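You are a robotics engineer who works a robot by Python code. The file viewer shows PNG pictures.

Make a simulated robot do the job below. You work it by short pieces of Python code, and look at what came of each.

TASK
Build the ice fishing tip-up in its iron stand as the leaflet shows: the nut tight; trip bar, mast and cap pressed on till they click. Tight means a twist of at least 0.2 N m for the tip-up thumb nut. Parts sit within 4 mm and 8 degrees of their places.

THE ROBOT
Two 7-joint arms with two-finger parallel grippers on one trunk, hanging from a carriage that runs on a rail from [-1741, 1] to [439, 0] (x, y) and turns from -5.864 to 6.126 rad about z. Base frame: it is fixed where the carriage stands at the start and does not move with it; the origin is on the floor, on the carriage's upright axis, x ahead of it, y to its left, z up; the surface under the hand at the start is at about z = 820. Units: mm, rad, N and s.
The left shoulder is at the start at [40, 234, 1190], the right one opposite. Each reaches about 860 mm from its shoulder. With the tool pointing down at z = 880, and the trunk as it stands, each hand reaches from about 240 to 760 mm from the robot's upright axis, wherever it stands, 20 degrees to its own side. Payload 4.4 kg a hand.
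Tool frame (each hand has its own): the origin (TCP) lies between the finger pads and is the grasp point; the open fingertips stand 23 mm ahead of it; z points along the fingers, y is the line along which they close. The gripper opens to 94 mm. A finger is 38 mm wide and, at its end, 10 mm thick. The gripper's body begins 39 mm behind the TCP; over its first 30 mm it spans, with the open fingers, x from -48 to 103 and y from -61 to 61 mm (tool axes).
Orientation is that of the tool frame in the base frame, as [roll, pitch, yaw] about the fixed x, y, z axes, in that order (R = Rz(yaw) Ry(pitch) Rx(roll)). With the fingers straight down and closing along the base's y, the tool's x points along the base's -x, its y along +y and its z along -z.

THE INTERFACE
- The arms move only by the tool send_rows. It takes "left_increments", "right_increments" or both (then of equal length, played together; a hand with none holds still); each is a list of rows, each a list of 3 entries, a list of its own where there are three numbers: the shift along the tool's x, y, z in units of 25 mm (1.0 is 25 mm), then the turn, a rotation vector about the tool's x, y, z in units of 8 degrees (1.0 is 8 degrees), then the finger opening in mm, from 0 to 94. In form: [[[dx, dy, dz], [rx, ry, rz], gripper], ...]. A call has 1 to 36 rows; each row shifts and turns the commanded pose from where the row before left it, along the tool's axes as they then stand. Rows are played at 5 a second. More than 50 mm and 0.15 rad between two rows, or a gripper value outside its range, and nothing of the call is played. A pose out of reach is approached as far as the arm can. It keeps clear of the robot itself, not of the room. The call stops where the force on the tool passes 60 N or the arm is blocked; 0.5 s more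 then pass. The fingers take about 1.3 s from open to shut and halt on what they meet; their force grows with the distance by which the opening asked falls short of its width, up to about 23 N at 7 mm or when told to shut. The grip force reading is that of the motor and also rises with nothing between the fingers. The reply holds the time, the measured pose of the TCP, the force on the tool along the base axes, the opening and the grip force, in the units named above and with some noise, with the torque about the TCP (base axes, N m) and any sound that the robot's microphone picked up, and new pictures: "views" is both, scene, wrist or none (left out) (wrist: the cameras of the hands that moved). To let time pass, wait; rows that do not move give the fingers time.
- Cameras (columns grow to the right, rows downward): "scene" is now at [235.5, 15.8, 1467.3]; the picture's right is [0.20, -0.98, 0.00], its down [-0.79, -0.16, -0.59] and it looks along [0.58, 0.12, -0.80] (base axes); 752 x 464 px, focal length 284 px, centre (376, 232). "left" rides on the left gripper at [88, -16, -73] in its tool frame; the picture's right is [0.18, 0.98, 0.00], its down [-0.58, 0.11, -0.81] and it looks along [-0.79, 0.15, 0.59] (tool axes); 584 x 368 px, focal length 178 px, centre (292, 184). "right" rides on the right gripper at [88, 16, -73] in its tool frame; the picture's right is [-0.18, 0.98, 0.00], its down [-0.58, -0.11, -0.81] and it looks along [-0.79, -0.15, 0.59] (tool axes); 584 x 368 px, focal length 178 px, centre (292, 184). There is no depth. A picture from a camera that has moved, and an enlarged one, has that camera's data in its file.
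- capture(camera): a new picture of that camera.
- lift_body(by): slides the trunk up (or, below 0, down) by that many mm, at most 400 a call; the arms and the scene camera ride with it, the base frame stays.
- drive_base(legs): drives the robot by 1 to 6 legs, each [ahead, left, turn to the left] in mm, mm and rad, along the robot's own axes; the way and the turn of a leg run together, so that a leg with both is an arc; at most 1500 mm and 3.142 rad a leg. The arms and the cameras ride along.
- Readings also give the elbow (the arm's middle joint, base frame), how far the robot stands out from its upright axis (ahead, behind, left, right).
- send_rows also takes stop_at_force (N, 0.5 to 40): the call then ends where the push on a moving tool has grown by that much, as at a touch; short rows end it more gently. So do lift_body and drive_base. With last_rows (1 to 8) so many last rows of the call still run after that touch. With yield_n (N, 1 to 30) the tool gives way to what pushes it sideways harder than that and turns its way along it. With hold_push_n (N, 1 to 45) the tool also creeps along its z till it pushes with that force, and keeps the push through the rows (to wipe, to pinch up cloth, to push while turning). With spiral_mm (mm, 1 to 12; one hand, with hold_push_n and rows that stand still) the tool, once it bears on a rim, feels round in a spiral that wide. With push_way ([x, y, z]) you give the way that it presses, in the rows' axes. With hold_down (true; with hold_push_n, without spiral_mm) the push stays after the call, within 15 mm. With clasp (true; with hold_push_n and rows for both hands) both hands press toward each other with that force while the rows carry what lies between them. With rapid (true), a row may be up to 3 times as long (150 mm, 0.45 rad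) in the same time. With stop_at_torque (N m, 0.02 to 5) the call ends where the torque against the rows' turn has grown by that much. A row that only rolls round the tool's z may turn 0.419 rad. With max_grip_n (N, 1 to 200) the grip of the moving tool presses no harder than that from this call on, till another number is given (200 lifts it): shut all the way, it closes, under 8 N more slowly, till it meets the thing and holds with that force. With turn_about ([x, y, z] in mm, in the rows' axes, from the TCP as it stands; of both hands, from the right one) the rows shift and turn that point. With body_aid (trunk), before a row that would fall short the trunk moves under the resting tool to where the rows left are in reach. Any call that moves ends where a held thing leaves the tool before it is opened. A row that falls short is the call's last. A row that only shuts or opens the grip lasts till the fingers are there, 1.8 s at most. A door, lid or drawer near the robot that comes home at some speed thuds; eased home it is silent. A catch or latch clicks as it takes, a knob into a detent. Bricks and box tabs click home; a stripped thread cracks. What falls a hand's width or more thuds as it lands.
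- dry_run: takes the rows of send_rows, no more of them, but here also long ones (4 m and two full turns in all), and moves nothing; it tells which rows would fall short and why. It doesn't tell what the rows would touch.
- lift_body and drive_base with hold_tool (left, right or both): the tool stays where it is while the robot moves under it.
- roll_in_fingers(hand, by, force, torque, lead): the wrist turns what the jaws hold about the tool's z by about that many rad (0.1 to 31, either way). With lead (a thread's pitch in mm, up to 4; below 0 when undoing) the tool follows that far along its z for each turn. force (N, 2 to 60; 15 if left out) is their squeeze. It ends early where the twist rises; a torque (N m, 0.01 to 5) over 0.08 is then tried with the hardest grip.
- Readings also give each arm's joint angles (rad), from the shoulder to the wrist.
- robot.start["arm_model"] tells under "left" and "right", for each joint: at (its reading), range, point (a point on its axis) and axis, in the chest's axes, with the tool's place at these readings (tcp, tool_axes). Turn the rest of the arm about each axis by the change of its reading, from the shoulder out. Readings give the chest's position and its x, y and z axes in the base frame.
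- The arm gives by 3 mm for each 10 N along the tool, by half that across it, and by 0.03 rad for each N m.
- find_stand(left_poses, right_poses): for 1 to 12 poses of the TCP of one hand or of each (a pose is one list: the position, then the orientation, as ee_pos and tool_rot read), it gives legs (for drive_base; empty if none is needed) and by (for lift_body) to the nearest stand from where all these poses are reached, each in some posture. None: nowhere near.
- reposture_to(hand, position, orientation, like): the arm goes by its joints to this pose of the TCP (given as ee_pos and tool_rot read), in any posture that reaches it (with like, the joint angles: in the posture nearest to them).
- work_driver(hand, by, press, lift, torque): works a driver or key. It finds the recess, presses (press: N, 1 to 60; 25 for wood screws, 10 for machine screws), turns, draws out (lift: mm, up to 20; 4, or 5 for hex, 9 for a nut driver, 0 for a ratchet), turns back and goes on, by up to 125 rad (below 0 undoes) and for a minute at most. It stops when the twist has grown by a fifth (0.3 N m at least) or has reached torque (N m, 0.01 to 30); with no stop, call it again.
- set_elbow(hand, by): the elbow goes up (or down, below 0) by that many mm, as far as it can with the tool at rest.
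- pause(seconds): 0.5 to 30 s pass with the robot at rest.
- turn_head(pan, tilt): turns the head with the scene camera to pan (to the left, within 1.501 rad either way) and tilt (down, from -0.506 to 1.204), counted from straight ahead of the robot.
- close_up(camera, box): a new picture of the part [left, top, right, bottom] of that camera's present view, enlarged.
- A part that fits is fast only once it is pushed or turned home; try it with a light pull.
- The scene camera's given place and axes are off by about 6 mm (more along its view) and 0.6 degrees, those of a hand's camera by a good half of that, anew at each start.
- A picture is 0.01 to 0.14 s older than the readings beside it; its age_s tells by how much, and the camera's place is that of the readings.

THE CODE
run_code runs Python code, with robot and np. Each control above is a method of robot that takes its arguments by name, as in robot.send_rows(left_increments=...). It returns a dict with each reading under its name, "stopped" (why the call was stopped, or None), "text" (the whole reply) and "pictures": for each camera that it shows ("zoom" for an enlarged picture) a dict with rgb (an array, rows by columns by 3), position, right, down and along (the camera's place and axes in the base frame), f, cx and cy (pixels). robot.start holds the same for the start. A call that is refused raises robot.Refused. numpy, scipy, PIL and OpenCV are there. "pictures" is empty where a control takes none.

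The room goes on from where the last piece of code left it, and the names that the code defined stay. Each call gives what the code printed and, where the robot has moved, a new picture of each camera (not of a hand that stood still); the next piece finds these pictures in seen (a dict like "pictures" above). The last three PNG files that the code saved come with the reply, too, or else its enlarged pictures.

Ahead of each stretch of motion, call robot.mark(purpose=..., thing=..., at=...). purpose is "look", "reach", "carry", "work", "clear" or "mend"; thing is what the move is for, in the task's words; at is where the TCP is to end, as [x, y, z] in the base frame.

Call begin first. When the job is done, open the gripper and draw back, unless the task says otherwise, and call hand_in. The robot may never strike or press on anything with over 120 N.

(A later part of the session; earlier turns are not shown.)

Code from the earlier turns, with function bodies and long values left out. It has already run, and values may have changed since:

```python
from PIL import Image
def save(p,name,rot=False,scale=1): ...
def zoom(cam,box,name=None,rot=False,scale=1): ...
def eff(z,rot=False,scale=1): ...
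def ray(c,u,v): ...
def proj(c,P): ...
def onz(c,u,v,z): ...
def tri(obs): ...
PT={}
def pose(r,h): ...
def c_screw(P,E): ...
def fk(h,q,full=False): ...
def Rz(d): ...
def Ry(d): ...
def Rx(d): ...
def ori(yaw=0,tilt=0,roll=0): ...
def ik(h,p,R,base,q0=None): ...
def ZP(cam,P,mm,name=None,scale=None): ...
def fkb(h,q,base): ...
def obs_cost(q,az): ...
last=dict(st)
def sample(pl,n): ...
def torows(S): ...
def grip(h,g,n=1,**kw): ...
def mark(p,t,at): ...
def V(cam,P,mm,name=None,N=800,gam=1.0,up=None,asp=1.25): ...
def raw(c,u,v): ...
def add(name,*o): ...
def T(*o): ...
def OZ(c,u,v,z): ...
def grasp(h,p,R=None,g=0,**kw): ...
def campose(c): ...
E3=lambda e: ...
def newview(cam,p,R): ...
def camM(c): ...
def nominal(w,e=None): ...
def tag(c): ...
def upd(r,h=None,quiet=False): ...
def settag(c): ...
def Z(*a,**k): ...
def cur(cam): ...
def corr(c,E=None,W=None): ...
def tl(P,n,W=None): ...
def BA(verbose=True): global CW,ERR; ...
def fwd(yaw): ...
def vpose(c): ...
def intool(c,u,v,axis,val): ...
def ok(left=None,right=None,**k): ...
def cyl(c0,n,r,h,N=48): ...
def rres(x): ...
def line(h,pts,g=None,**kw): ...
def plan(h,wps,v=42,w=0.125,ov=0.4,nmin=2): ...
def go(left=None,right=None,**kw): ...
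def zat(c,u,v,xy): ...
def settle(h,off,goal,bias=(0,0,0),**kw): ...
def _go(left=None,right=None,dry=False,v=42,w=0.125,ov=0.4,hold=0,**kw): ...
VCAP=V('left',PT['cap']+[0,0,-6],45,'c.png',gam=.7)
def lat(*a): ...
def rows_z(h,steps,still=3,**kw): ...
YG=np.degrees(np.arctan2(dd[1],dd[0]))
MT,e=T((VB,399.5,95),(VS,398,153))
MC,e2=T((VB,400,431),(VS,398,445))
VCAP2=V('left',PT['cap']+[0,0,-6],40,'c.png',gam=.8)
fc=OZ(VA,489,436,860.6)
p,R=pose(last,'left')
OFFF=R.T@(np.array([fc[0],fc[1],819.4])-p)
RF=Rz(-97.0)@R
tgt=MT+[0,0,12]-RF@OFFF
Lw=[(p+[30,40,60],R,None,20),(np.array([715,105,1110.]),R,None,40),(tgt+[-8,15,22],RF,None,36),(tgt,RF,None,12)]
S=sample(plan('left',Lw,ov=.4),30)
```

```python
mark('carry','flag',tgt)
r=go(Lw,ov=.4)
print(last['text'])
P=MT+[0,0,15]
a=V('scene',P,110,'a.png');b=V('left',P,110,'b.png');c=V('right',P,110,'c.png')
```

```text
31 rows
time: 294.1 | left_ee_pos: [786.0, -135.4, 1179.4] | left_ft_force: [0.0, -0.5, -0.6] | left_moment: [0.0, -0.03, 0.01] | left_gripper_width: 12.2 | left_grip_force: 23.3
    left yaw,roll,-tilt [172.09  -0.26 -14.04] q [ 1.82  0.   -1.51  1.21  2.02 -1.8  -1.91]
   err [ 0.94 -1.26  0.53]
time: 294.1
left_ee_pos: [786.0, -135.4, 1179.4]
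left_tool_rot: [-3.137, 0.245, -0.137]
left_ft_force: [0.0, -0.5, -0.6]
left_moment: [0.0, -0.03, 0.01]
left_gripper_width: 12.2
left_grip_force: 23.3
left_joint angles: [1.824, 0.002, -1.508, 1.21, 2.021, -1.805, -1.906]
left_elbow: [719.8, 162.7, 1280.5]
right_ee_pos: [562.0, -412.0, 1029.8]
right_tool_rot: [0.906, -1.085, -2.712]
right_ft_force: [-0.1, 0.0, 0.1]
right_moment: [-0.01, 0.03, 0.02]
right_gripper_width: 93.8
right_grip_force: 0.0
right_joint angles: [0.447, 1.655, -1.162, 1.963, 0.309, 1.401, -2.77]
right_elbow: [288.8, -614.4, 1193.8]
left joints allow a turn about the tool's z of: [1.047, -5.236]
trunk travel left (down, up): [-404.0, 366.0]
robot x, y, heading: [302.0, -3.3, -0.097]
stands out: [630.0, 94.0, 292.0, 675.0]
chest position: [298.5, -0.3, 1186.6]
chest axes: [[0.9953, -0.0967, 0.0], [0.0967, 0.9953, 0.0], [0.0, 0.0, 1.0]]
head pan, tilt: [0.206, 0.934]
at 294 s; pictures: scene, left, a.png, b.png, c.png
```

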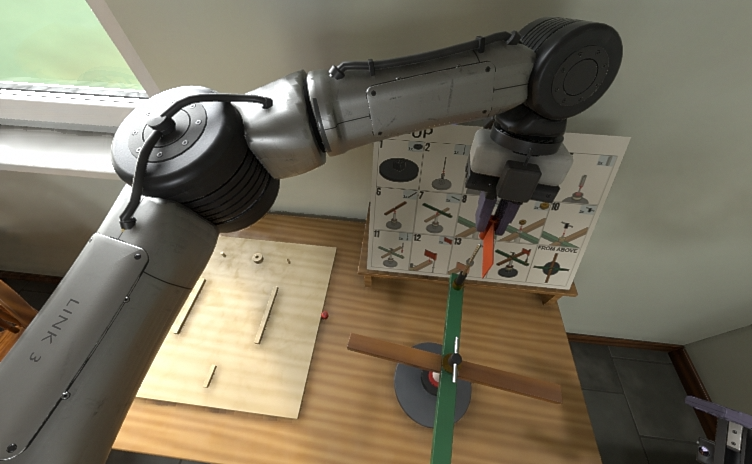

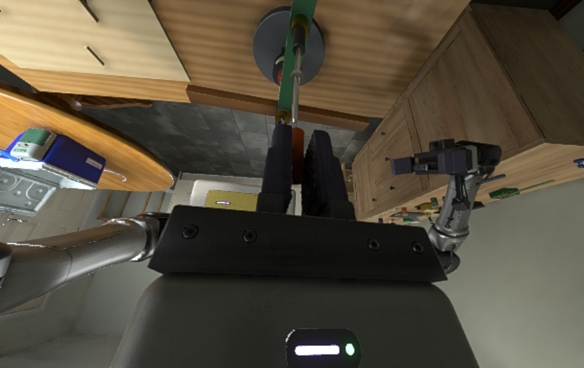

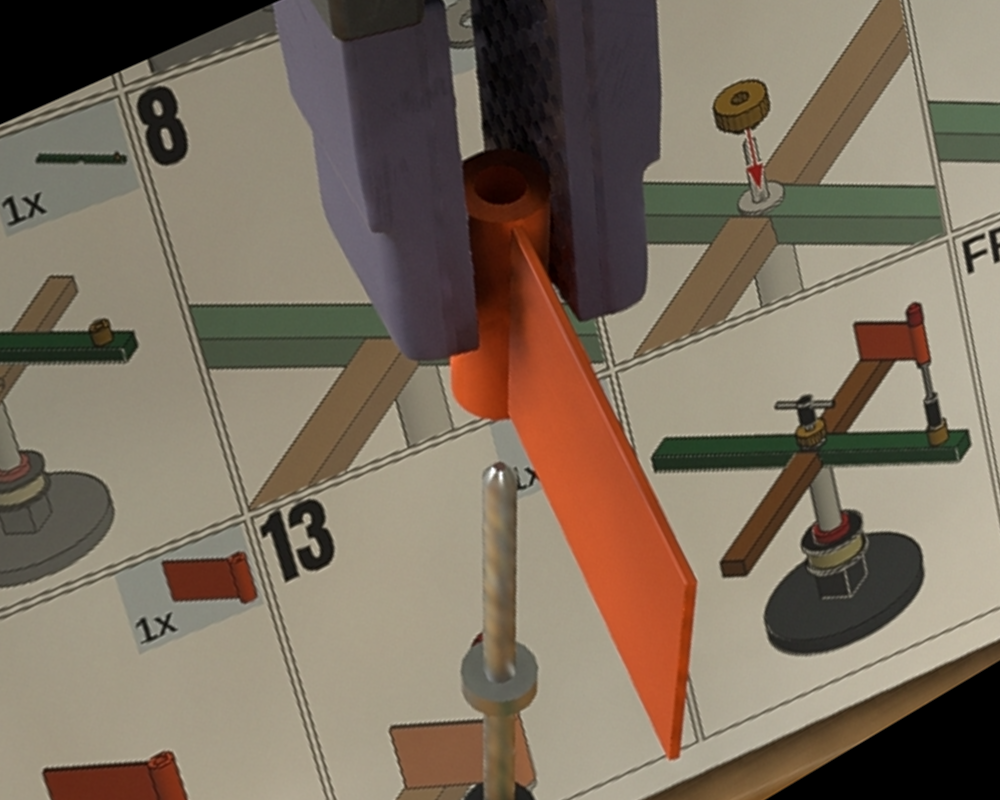

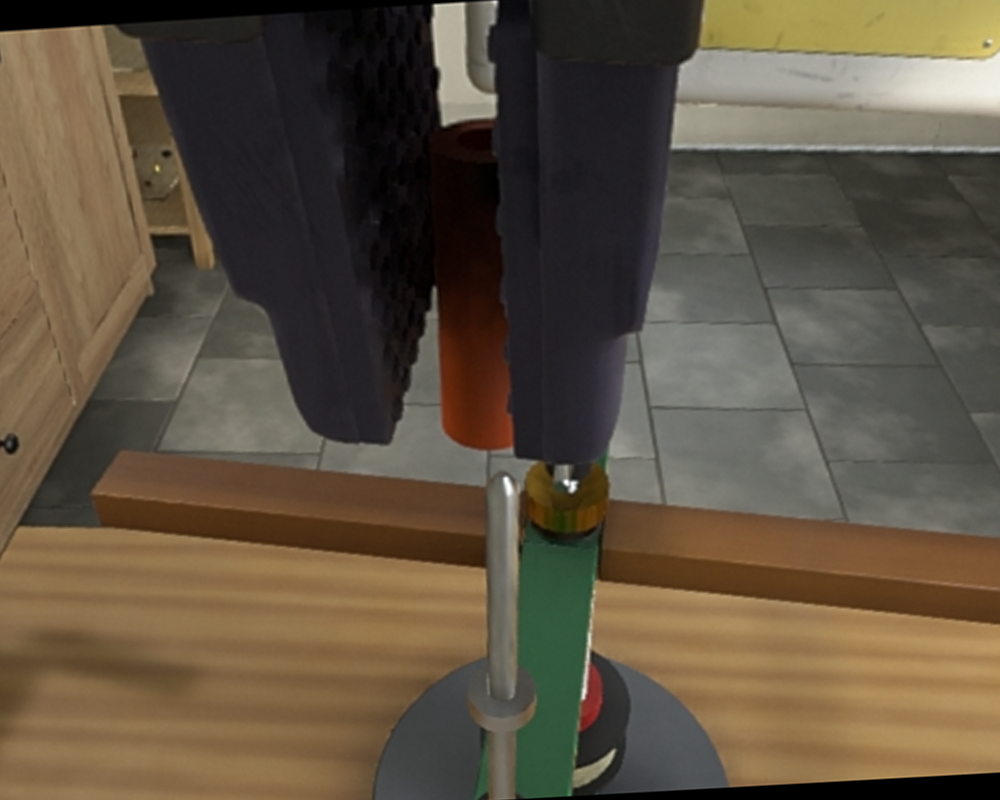

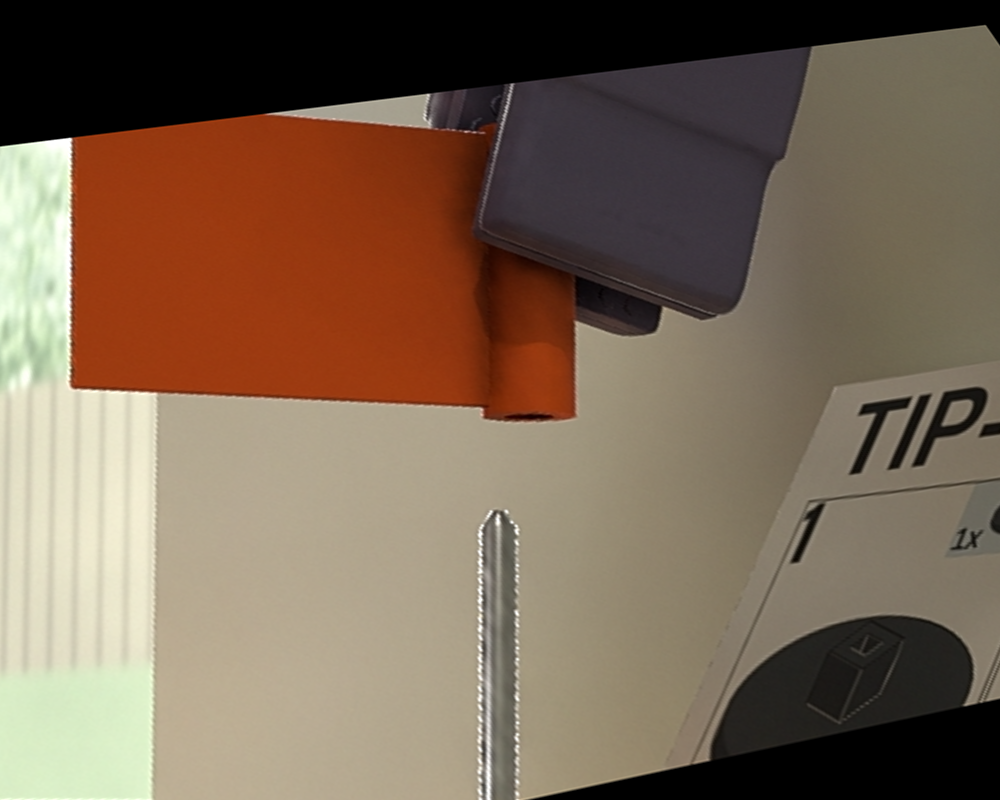

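```python
print(lat((a,499-499.5),(c,498-529.5)), lat((b,503-488),(c,498-529.5)))
sb=T((a,499,385),(c,529.5,417));ob=T((a,675,757),(c,72,387));mt=T((a,499,470),(c,498,511))
print(sb,ob,mt)
d=np.array(ob[0] if isinstance(ob,tuple) else ob)-np.array(sb[0] if isinstance(sb,tuple) else sb);print(d,np.degrees(np.arctan2(d[1],d[0])))
```

```text
[-3.83  2.07  0.  ] [-3.88  1.99  0.  ]
(array([ 775.56, -133.96, 1138.42]), array([0.19, 0.19])) (array([ 710.41, -125.07, 1138.9 ]), array([0.48, 0.48])) (array([ 771.58, -131.92, 1125.3 ]), array([0.06, 0.06]))
[-65.15   8.89   0.48] 172.2315669996217
at 294 s; pictures: none, as the robot has not moved
```

```python
p,R=pose(last,'left')
mark('carry','flag',p+[-3.9,2.0,-63])
r=line('left',[([-3.9,2.0,-9.5],4)])
P=MT+[0,0,3]
a=V('scene',P,60,'a.png');b=V('left',P,60,'b.png');c=V('right',P,60,'c.png')
```

```text
time: 295.1 | left_ee_pos: [781.3, -132.6, 1169.3] | left_ft_force: [0.4, 0.2, -0.3] | left_moment: [-0.02, 0.02, 0.0] | left_gripper_width: 12.2 | left_grip_force: 23.2
    left yaw,roll,-tilt [172.09  -0.26 -13.98] q [ 1.81  0.02 -1.51  1.25  2.01 -1.79 -1.89]
   moved [ -4.7   2.8 -10.1] stopped: None
at 295 s; pictures: scene, left, a.png, b.png, c.png
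```

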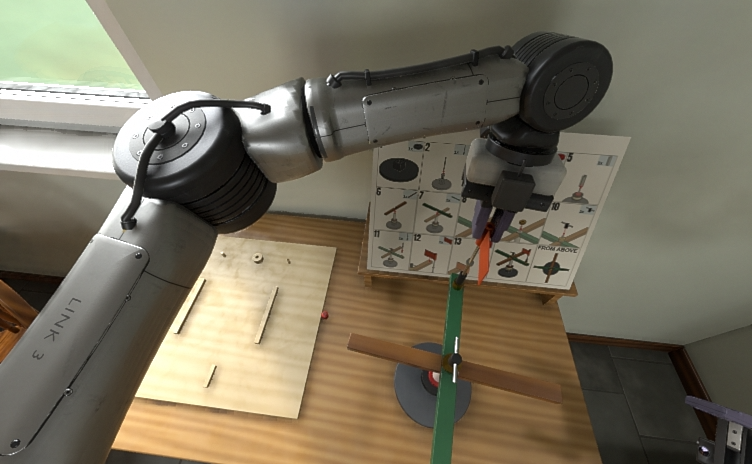

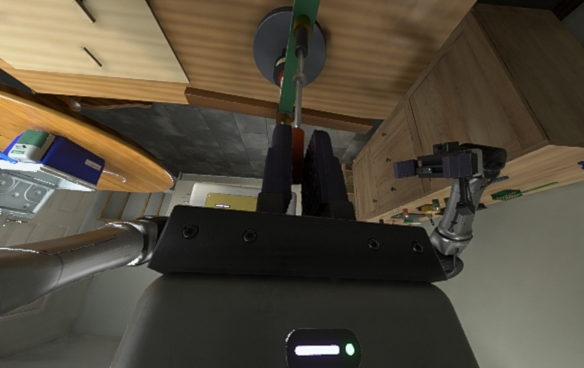

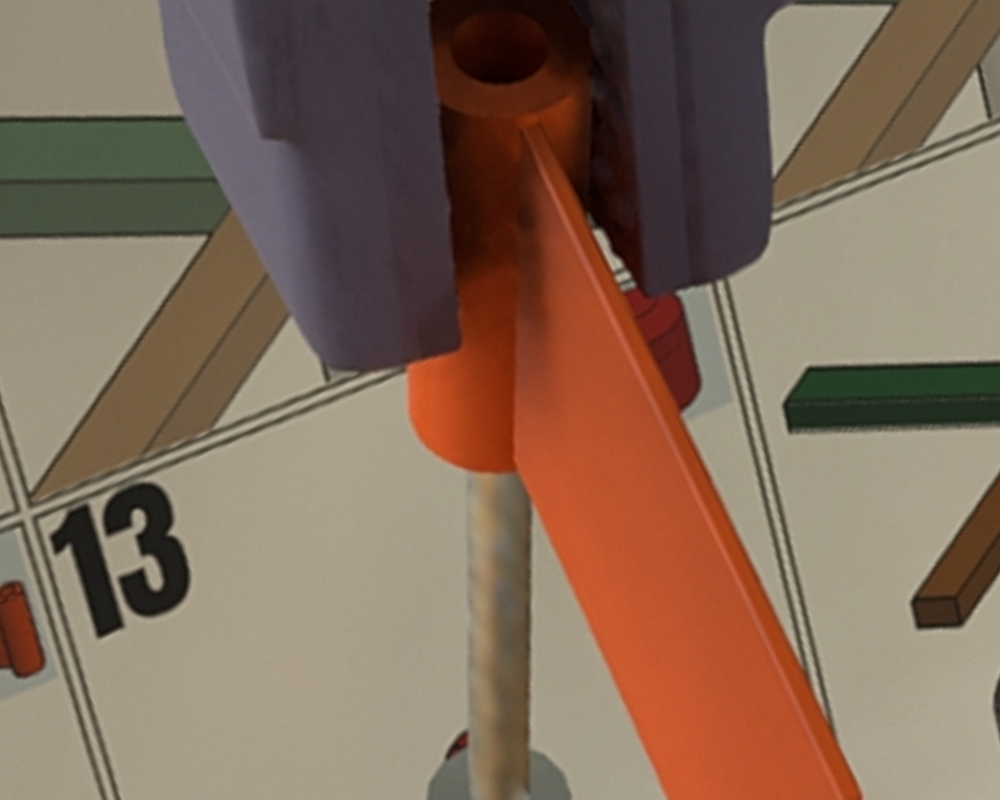

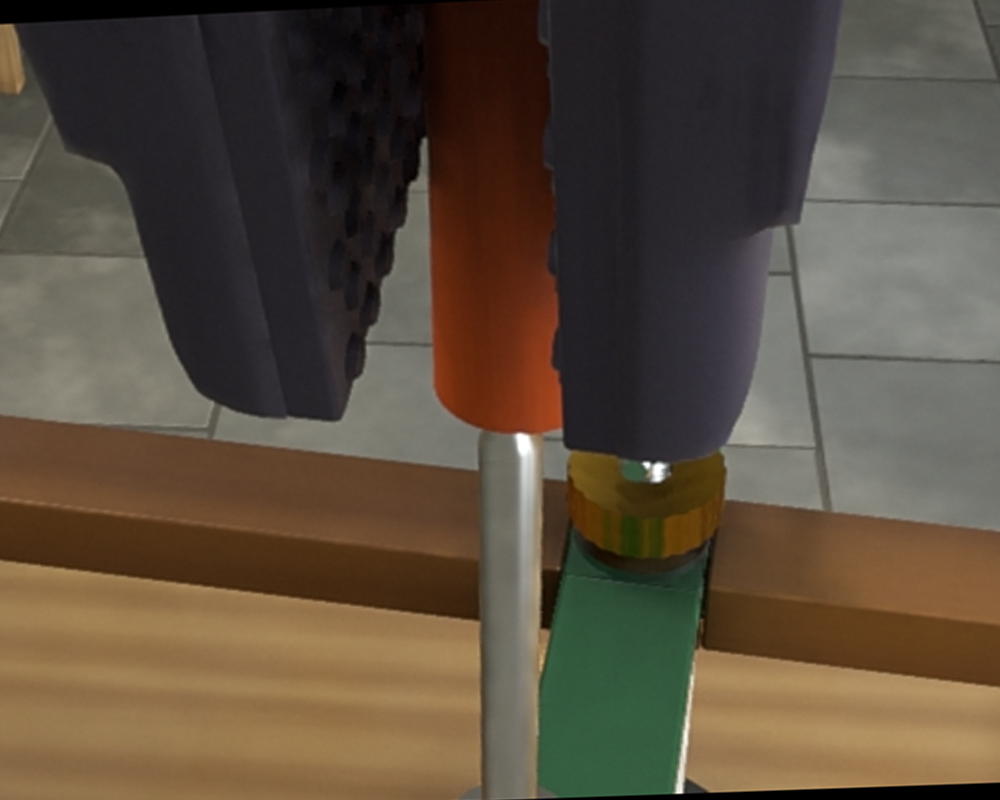

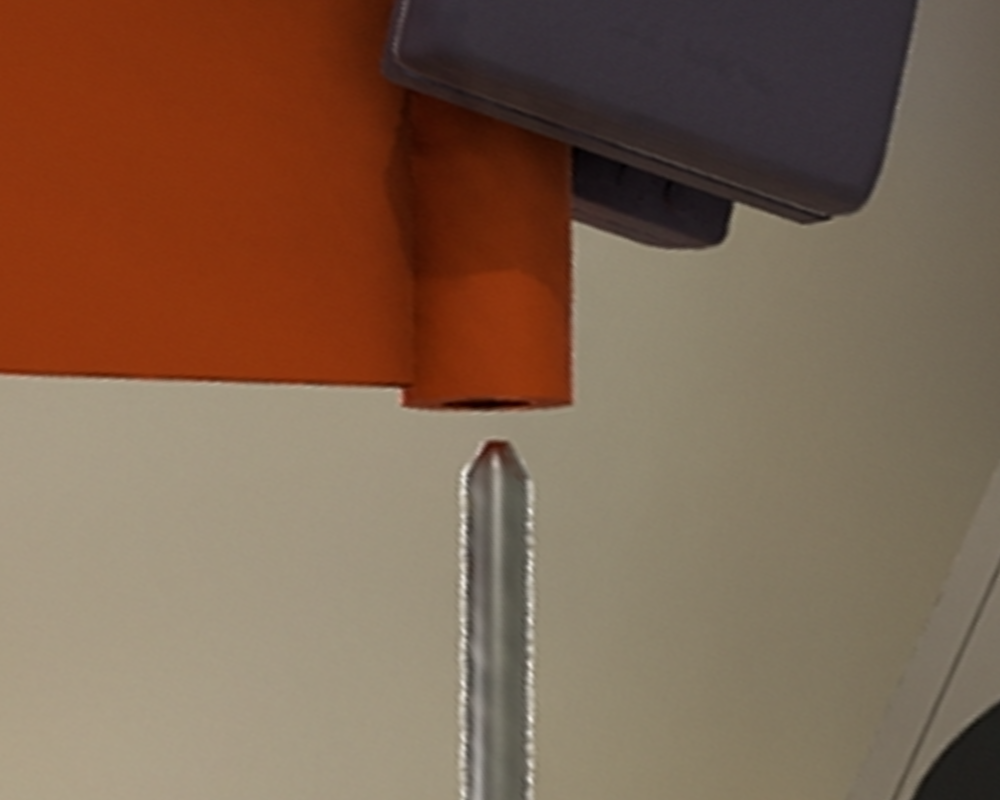

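```python
d=lat((c,10),(b,-9),(a,5));print(d)
r=line('left',[(d+[0,0,-3],3),(d+[0,0,-48],5),(d+[0,0,-53],2)],stop_at_force=3)
P=MC+[0,0,25]
a=V('scene',P,110,'a.png');b=V('left',P,110,'b.png');c=V('right',P,110,'c.png')
```

```text
[ 0.46 -0.66  0.  ]
time: 298.3 | left_ee_pos: [782.1, -133.3, 1116.2] | left_ft_force: [-0.1, -0.1, -0.5] | left_moment: [-0.01, -0.03, -0.02] | left_gripper_width: 12.2 | left_grip_force: 22.9
    left yaw,roll,-tilt [172.09  -0.26 -13.98] q [ 1.74  0.03 -1.56  1.3   1.96 -1.71 -1.88]
   moved [  0.8  -0.7 -53.1] stopped: None
at 298 s; pictures: scene, left, a.png, b.png, c.png
```

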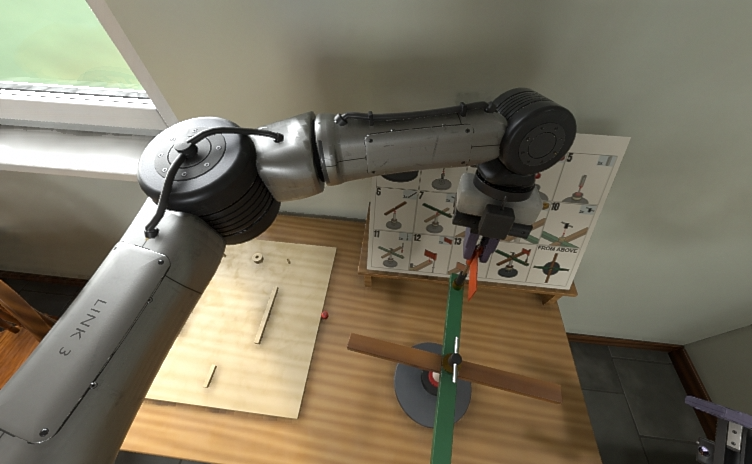

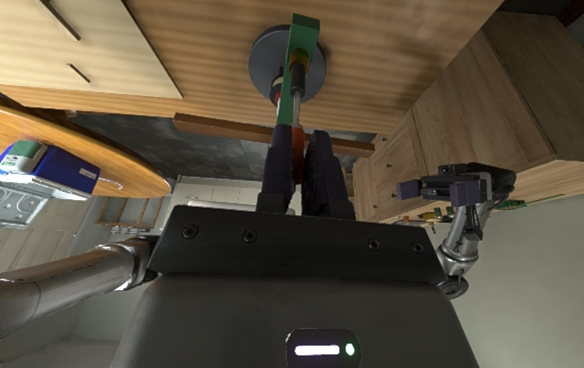

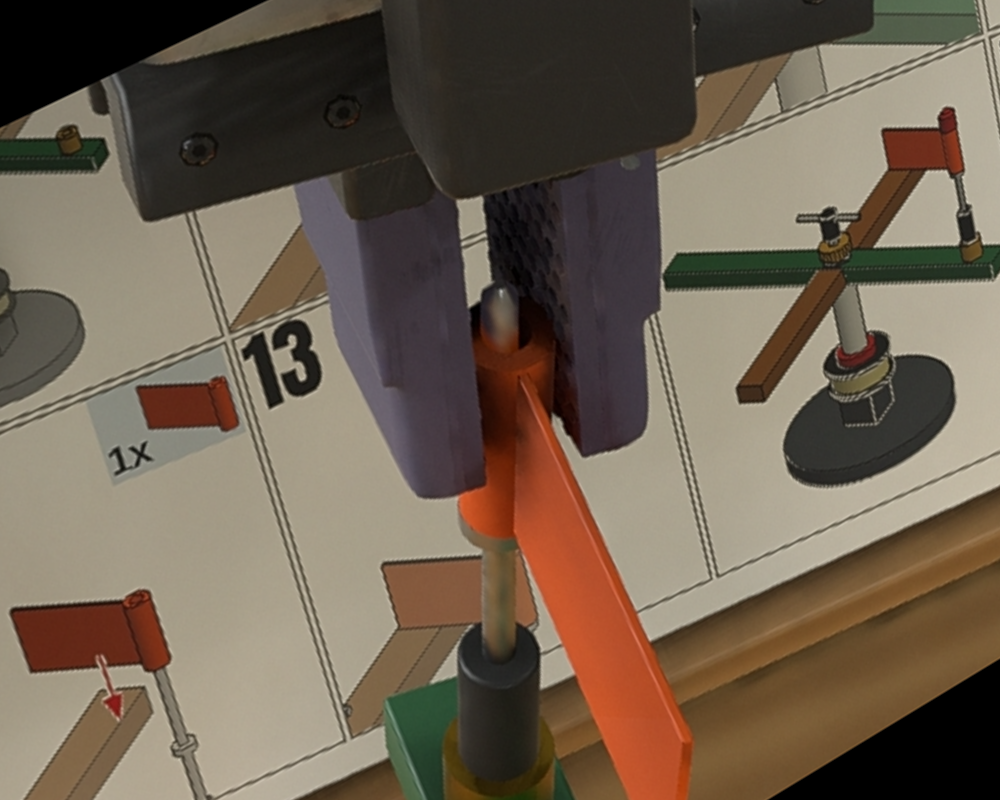

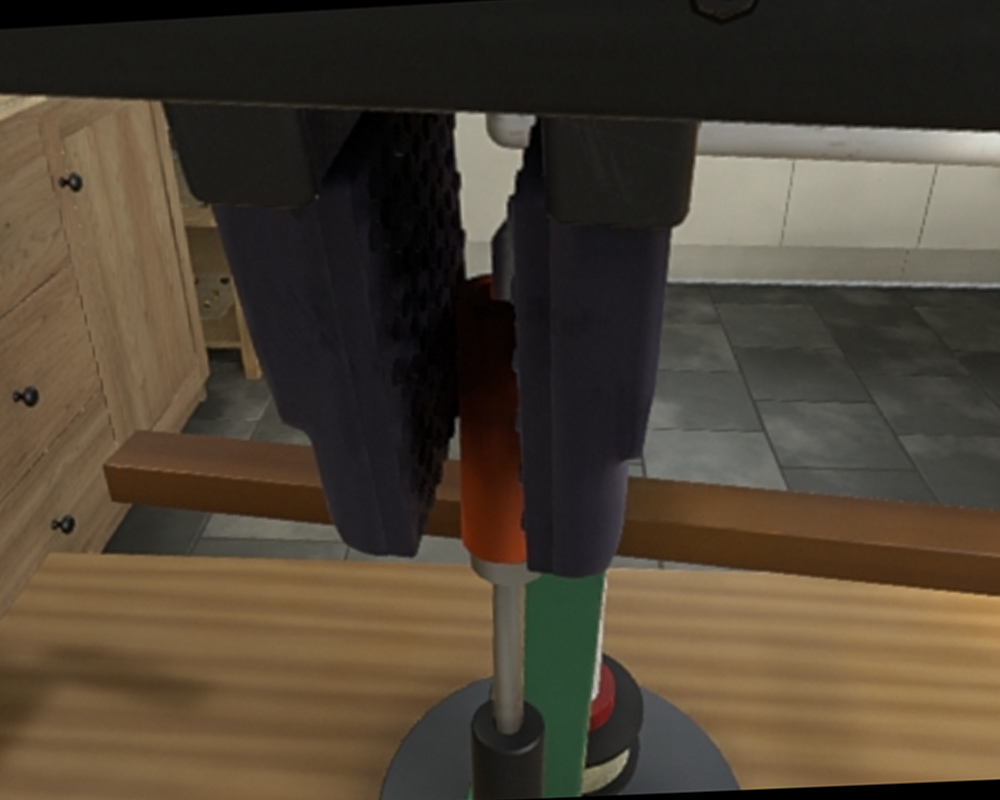

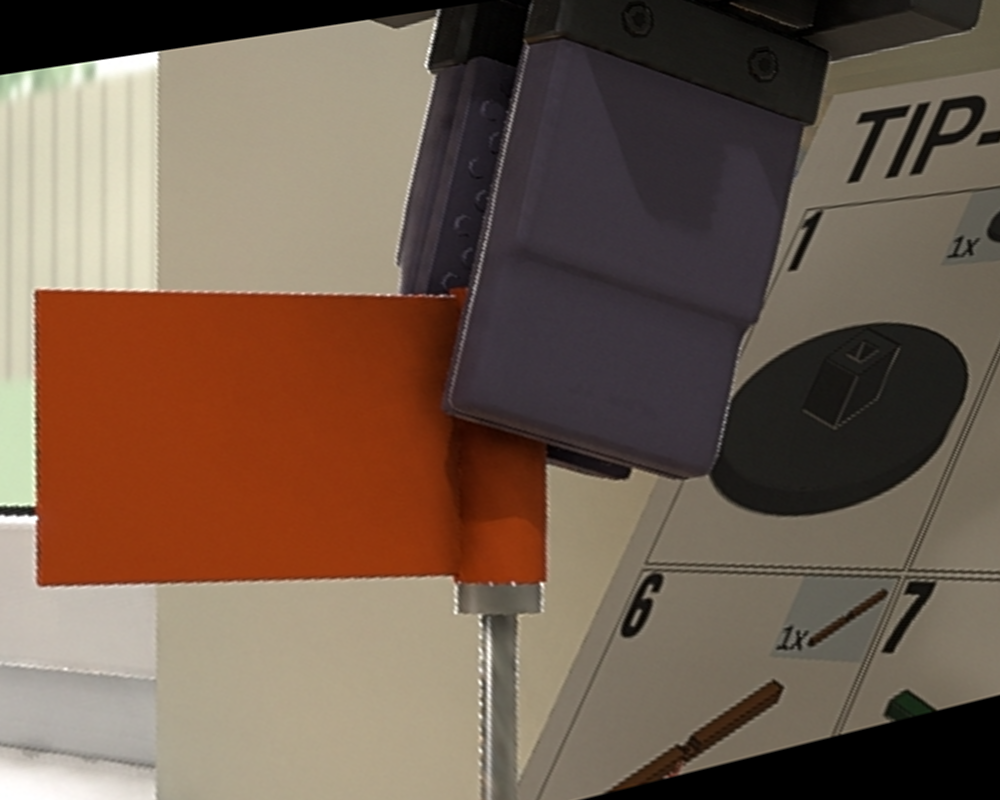

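```python
P=np.array([747.3,126.4,828])
a=V('scene',P,70,'a.png');c=V('right',P,120,'c.png')
Image.fromarray(np.hstack([VCAP['rgb'][100:700,200:800],VCAP2['rgb'][100:700,200:800]])).save('b.png')
print(VCAP['position'],VCAP2['position'],VCAP['D']/VCAP['f'],VCAP2['D']/VCAP2['f'],a['position'],PT['cap'])
```

```text
[961.18 232.47 943.57] [661.17 190.05 938.56] 0.056249999999999994 0.049999999999999996 [ 536.75  -10.16 1457.79] [747.33 126.37 836.02]
at 298 s; pictures: a.png, c.png, b.png
```

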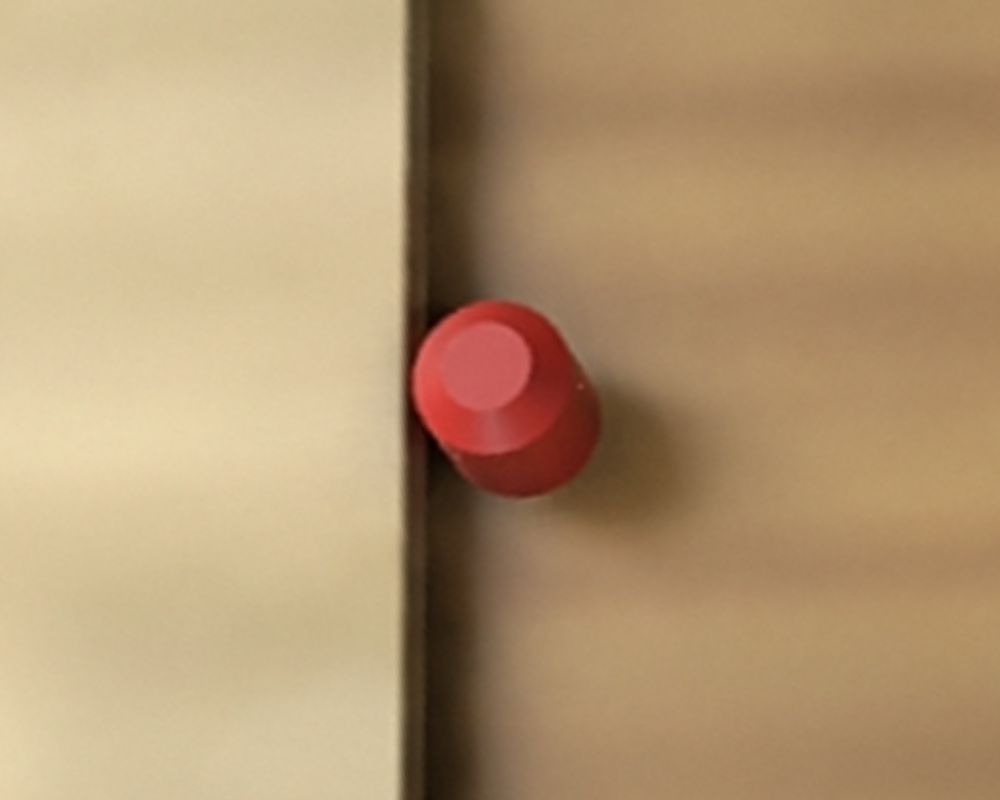

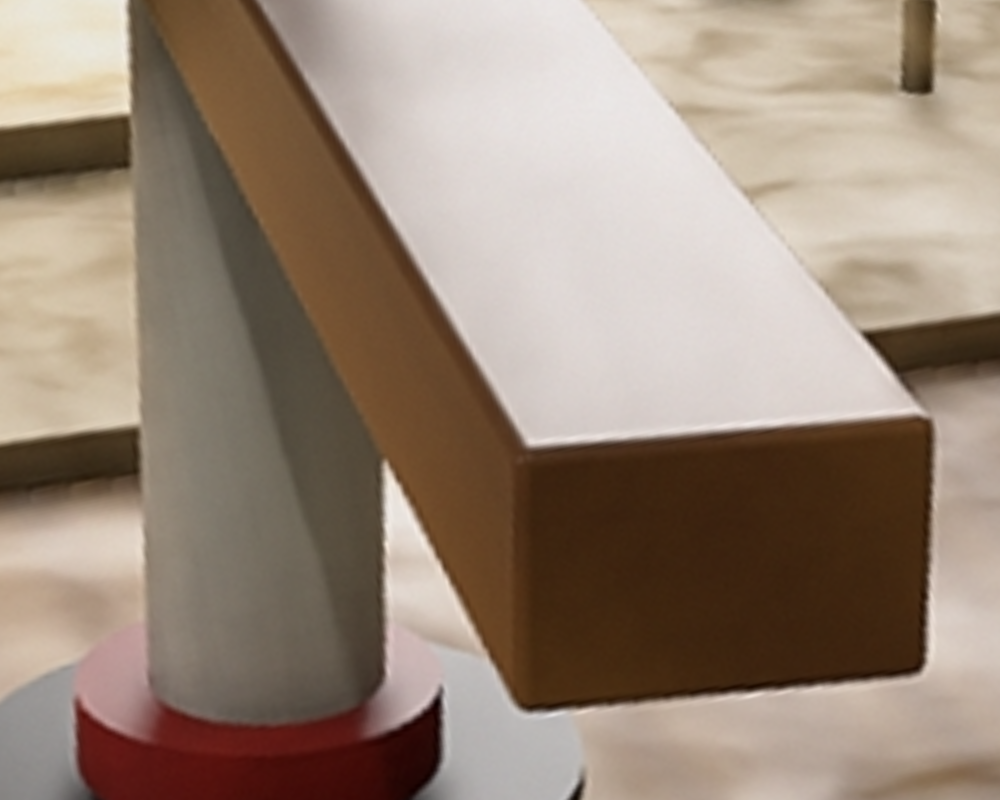

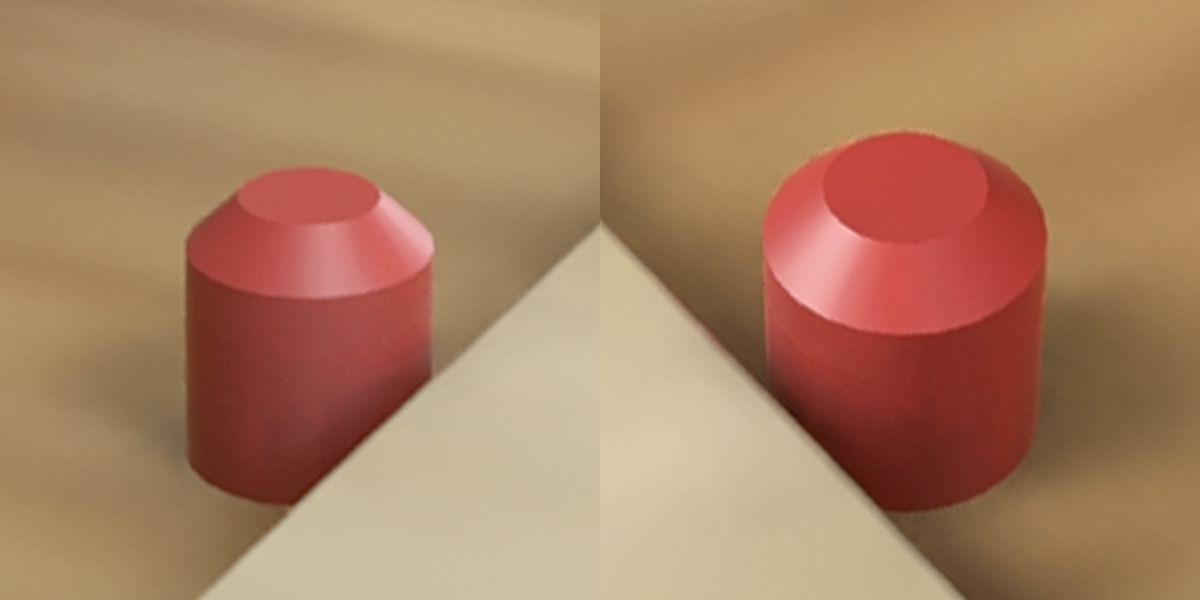

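```python
ct=T((a,487,365),(VCAP,509,295),(VCAP2,505,288));print(ct)
print(T((VCAP,509,295),(VCAP2,505,288)))
xy=ct[0][:2]
for vw,pts in ((VCAP,[(509,295),(510,347),(510,555)]),(VCAP2,[(505,288),(505,335),(503,518)])):
    print([zat(vw,u,v,xy) for u,v in pts])
# board edge
for z in (826,827,828,829):
    print(z,OZ(VCAP,500,605,z),OZ(VCAP,790,333,z),OZ(VCAP2,210,333,z),OZ(VCAP2,550,687,z),OZ(a,404,300,z),OZ(a,402,600,z))
print(OZ(a,425,600,819.5))
```

```text
(array([747.53, 126.12, 836.82]), array([0.49, 0.85, 0.46]))
(array([747.43, 126.45, 836.99]), array([0.62, 0.62]))
[array([747.17, 126.85, 836.52]), array([747.14, 126.9 , 833.33]), array([747.14, 126.91, 820.25])]
[array([747.43, 126.  , 837.42]), array([747.43, 125.99, 834.26]), array([747.48, 126.07, 820.95])]
826 [762.57 133.93 826.  ] [723.63 134.05 826.  ] [763.68 133.41 826.  ] [733.73 133.47 826.  ] [757.87 135.52 826.  ] [730.21 135.59 826.  ]
827 [764.26 134.77 827.  ] [725.65 134.88 827.  ] [762.76 133.91 827.  ] [733.08 133.98 827.  ] [757.52 135.29 827.  ] [729.9  135.36 827.  ]
828 [765.95 135.6  828.  ] [727.67 135.72 828.  ] [761.85 134.41 828.  ] [732.44 134.48 828.  ] [757.17 135.06 828.  ] [729.6  135.13 828.  ]
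829 [767.64 136.44 829.  ] [729.69 136.56 829.  ] [760.94 134.92 829.  ] [731.8  134.98 829.  ] [756.82 134.83 829.  ] [729.29 134.9  829.  ]
[732.07 135.01 819.5 ]
at 298 s; pictures: none, as the robot has not moved
```

```python
CAP=np.array([747.45,126.2,836.8])
p,R=pose(last,'left')
RC=ori(-90,0);print(RC)
hov=np.array([CAP[0],CAP[1]-12,868])
Lw=[(p+[0,0,52],R,28,22),(np.array([752,108,1130.]),RC,None,40),(hov,RC,None,36)]
S=sample(plan('left',Lw,ov=.4),30)
for q,Rq,g in S: print(np.round(q), np.round(q+Rq@[118,0,-65]), round(np.degrees(np.arctan2(-Rq[1,0],-Rq[0,0]))))
print(ok(Lw,ov=.4))
```

```text
[[-0.  1.  0.]
 [ 1.  0.  0.]
 [ 0.  0. -1.]]
[ 782. -133. 1116.] [ 911. -151. 1151.] 172
[ 782. -133. 1124.] [ 911. -151. 1158.] 172
[ 782. -133. 1140.] [ 911. -151. 1175.] 172
[ 782. -133. 1158.] [ 911. -151. 1192.] 172
[ 782. -130. 1167.] [ 911. -145. 1202.] 174
[ 781. -124. 1167.] [ 910. -134. 1202.] 176
[ 780. -115. 1165.] [ 910. -118. 1202.] 180
[ 778. -105. 1164.] [ 908.  -97. 1201.] -176
[ 777.  -92. 1162.] [ 904.  -74. 1201.] -171
[ 775.  -78. 1159.] [ 900.  -47. 1200.] -165
[ 773.  -62. 1157.] [ 893.  -19. 1200.] -159
[ 771.  -46. 1154.] [ 885.   10. 1200.] -152
[ 769.  -29. 1151.] [ 874.   40. 1199.] -145
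[ 767.  -11. 1149.] [ 862.   69. 1199.] -138
[ 765.    6. 1146.] [ 849.   97. 1199.] -131
[ 762.   23. 1143.] [ 835.  122. 1198.] -124
[ 760.   39. 1140.] [ 820.  146. 1198.] -118
[ 758.   55. 1138.] [ 805.  166. 1197.] -112
[ 757.   69. 1136.] [ 792.  184. 1197.] -106
[ 755.   81. 1134.] [ 779.  198. 1196.] -101
[ 754.   92. 1126.] [ 769.  210. 1189.] -97
[ 752.  101. 1107.] [ 760.  219. 1172.] -94
[ 751.  107. 1081.] [ 754.  225. 1146.] -91
[ 750.  110. 1050.] [ 750.  228. 1115.] -90
[ 750.  111. 1016.] [ 750.  229. 1081.] -90
[749. 112. 980.] [ 749.  230. 1045.] -90
[748. 113. 946.] [ 748.  231. 1011.] -90
[748. 114. 915.] [748. 232. 980.] -90
[747. 114. 890.] [747. 232. 955.] -90
[747. 115. 873.] [747. 233. 938.] -90
[747. 115. 867.] [747. 233. 932.] -90
True
at 298 s; pictures: scene
```

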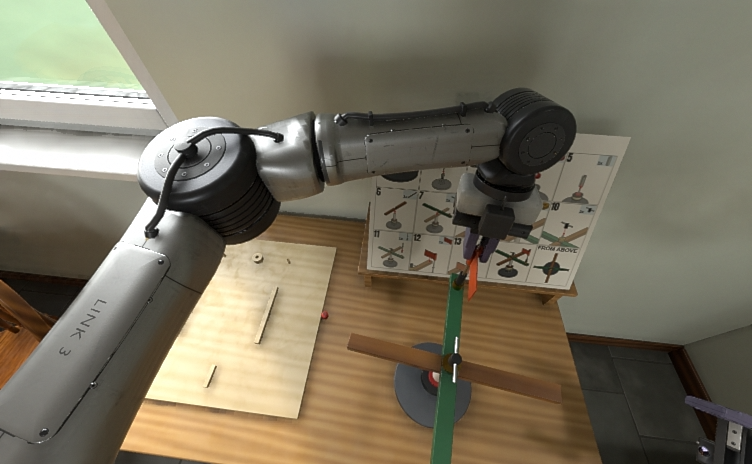

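```python
mark('clear','flag',p+[0,0,52])
r=grip('left',28,1)
mark('reach','cap',hov-[0,0,21.5])
r=go(Lw,ov=.4)
P=CAP+[0,0,3]
a=V('scene',[740,-128,1090],160,'a.png');b=V('left',P,70,'b.png',gam=.8);c=V('right',[750,-128,1100],110,'c.png')
```

```text
time: 299.0 | left_ee_pos: [782.1, -133.4, 1116.2] | left_ft_force: [0.7, 0.9, 0.6] | left_mean force: [0.02, -0.16, 0.1] | left_moment: [0.03, 0.0, 0.02] | left_gripper_width: 28.1 | left_grip_force: 0.1
    left yaw,roll,-tilt [172.09  -0.26 -13.98] q [ 1.74  0.03 -1.56  1.3   1.96 -1.71 -1.88]
30 rows
time: 305.5 | left_ee_pos: [745.9, 113.2, 866.3] | left_ft_force: [0.3, -0.1, -1.6] | left_moment: [0.02, -0.02, -0.03] | left_gripper_width: 28.1 | left_grip_force: 0.0
    left yaw,roll,-tilt [-89.93  -0.32  -0.4 ] q [ 1.55  0.66 -2.04  2.    1.35 -1.14 -0.08]
   err [-1.55 -1.   -1.7 ]
at 305 s; pictures: scene, left, a.png, b.png, c.png
```

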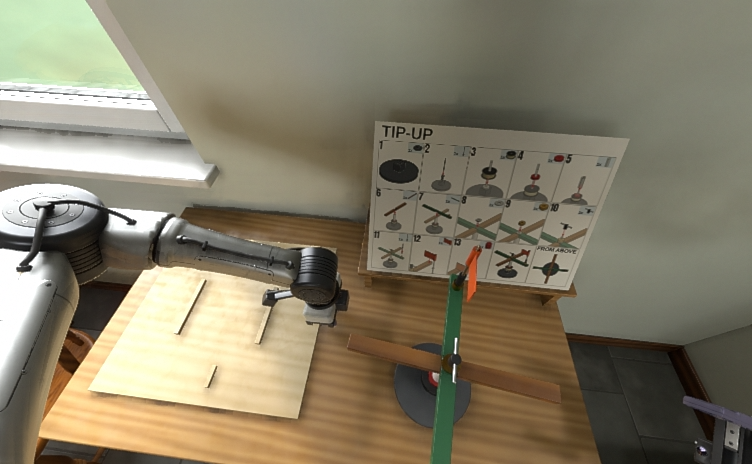

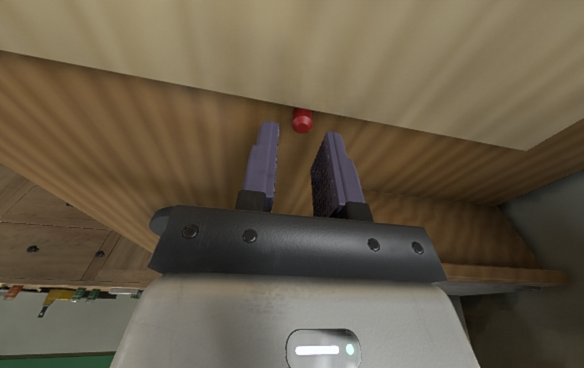

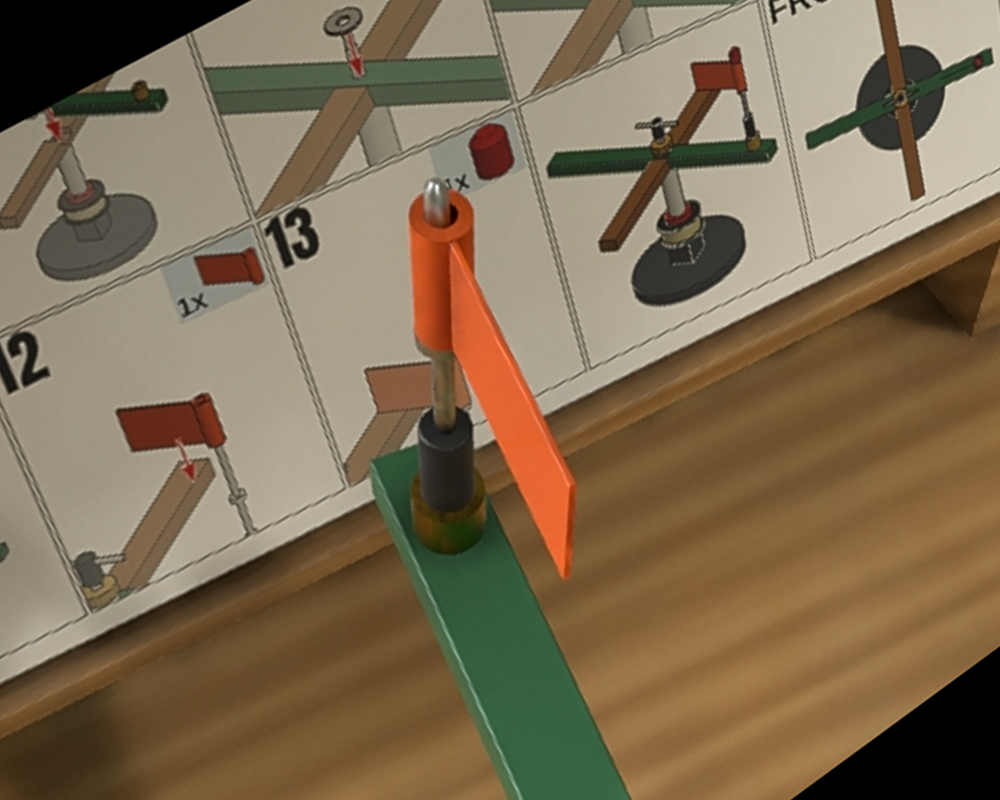

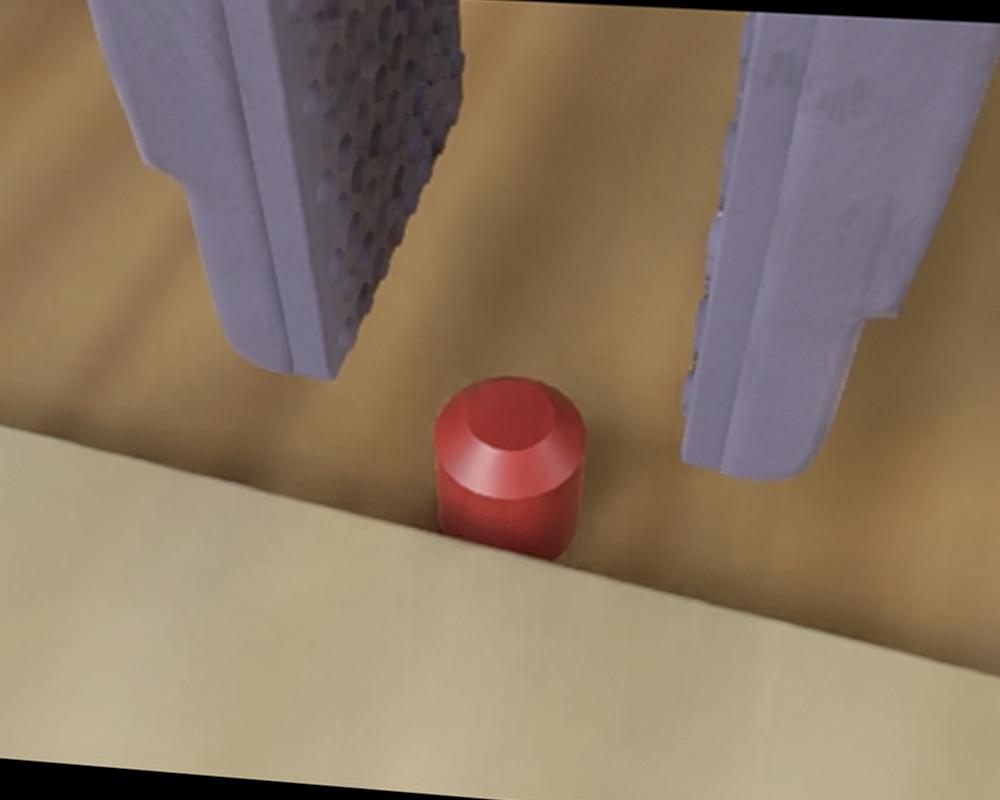

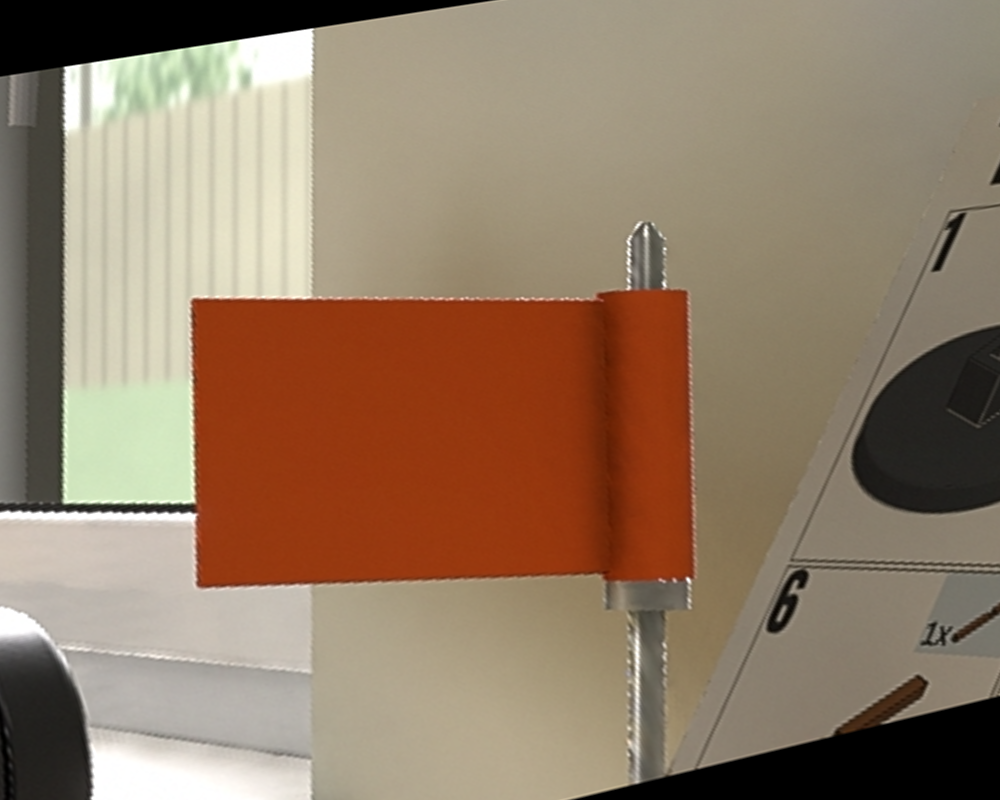

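```python
p,R=pose(last,'left');pv,Rv=vpose(b);print(p,pv)
print('corners',intool(b,334,380,2,23),intool(b,682,461,2,23))
print('corners',intool(b,334,380,1,14.5),intool(b,682,461,1,-14.5))
for z in (836,836.8,837.6):
    X=OZ(b,511,414,z);print(X,Rv.T@(X-pv))
print(T((b,511,414),(VCAP,509,295),(VCAP2,505,288)))
print('dist by dia',b['f']*14/151,np.linalg.norm(CAP-[0,0,3]-b['position']))
for u,v in ((200,474),(800,623)):
    X=OZ(b,u,v,827.6);print(X,Rv.T@(X-pv))
sb=T((a,442,215),(c,644,292))[0];ob=T((a,571,486),(c,193,299))[0];d=ob-sb;print(sb,ob,np.degrees(np.arctan2(d[1],d[0])),T((a,436,185),(c,646,222)))
```

```text
[745.9 113.2 866.3] [745.9 113.2 866.3]
corners [17.46 15.21 23.  ] [ 17.67 -15.04  23.  ]
corners [18.82 14.5  21.09] [  9.01 -14.5   35.16]
[746.87 124.64 836.  ] [11.65  1.15 30.21]
[746.71 125.22 836.8 ] [12.22  0.99 29.41]
[746.55 125.8  837.6 ] [12.8   0.82 28.61]
(array([746.99, 126.16, 837.12]), array([0.7 , 0.91, 0.55]))
dist by dia 126.93235521131545 124.59210859261678
[774.93 133.56 827.6 ] [20.59 29.27 38.39]
[717.92 133.58 827.6 ] [ 20.68 -27.74  38.71]
[ 770.23 -132.38 1114.88] [ 705.31 -122.92 1112.44] 171.70622993745934 (array([ 770.83, -131.68, 1124.61]), array([1.02, 1.02]))
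at 305 s; pictures: none, as the robot has not moved
```

```python
mark('reach','cap',p+[0.9,0,-19.5])
r=line('left',[([0.9,0,-10],5),([0.9,0,-19.5],4)],stop_at_force=3)
if not r['stopped']:
    r=grip('left',0,1)
b=V('left',CAP-[0,0,5],70,'b.png',gam=.8)
```

```text
time: 307.0 | left_ee_pos: [746.4, 114.4, 847.1] | left_ft_force: [-0.2, -0.6, -1.0] | left_moment: [-0.02, 0.0, 0.0] | left_gripper_width: 28.1 | left_grip_force: 0.0
    left yaw,roll,-tilt [-89.88  -0.38  -0.29] q [ 1.53  0.64 -2.07  1.97  1.33 -1.1  -0.08]
   moved [  0.5   1.2 -19.2] stopped: None
time: 308.0 | left_ee_pos: [746.5, 114.4, 847.1] | left_ft_force: [0.2, 0.4, 0.4] | left_mean force: [0.53, 0.27, 0.0] | left_moment: [0.01, -0.01, 0.02] | left_gripper_width: 13.0 | left_grip_force: 22.9
    left yaw,roll,-tilt [-89.88  -0.38  -0.29] q [ 1.53  0.64 -2.07  1.97  1.33 -1.1  -0.08]
at 308 s; pictures: scene, left, b.png
```

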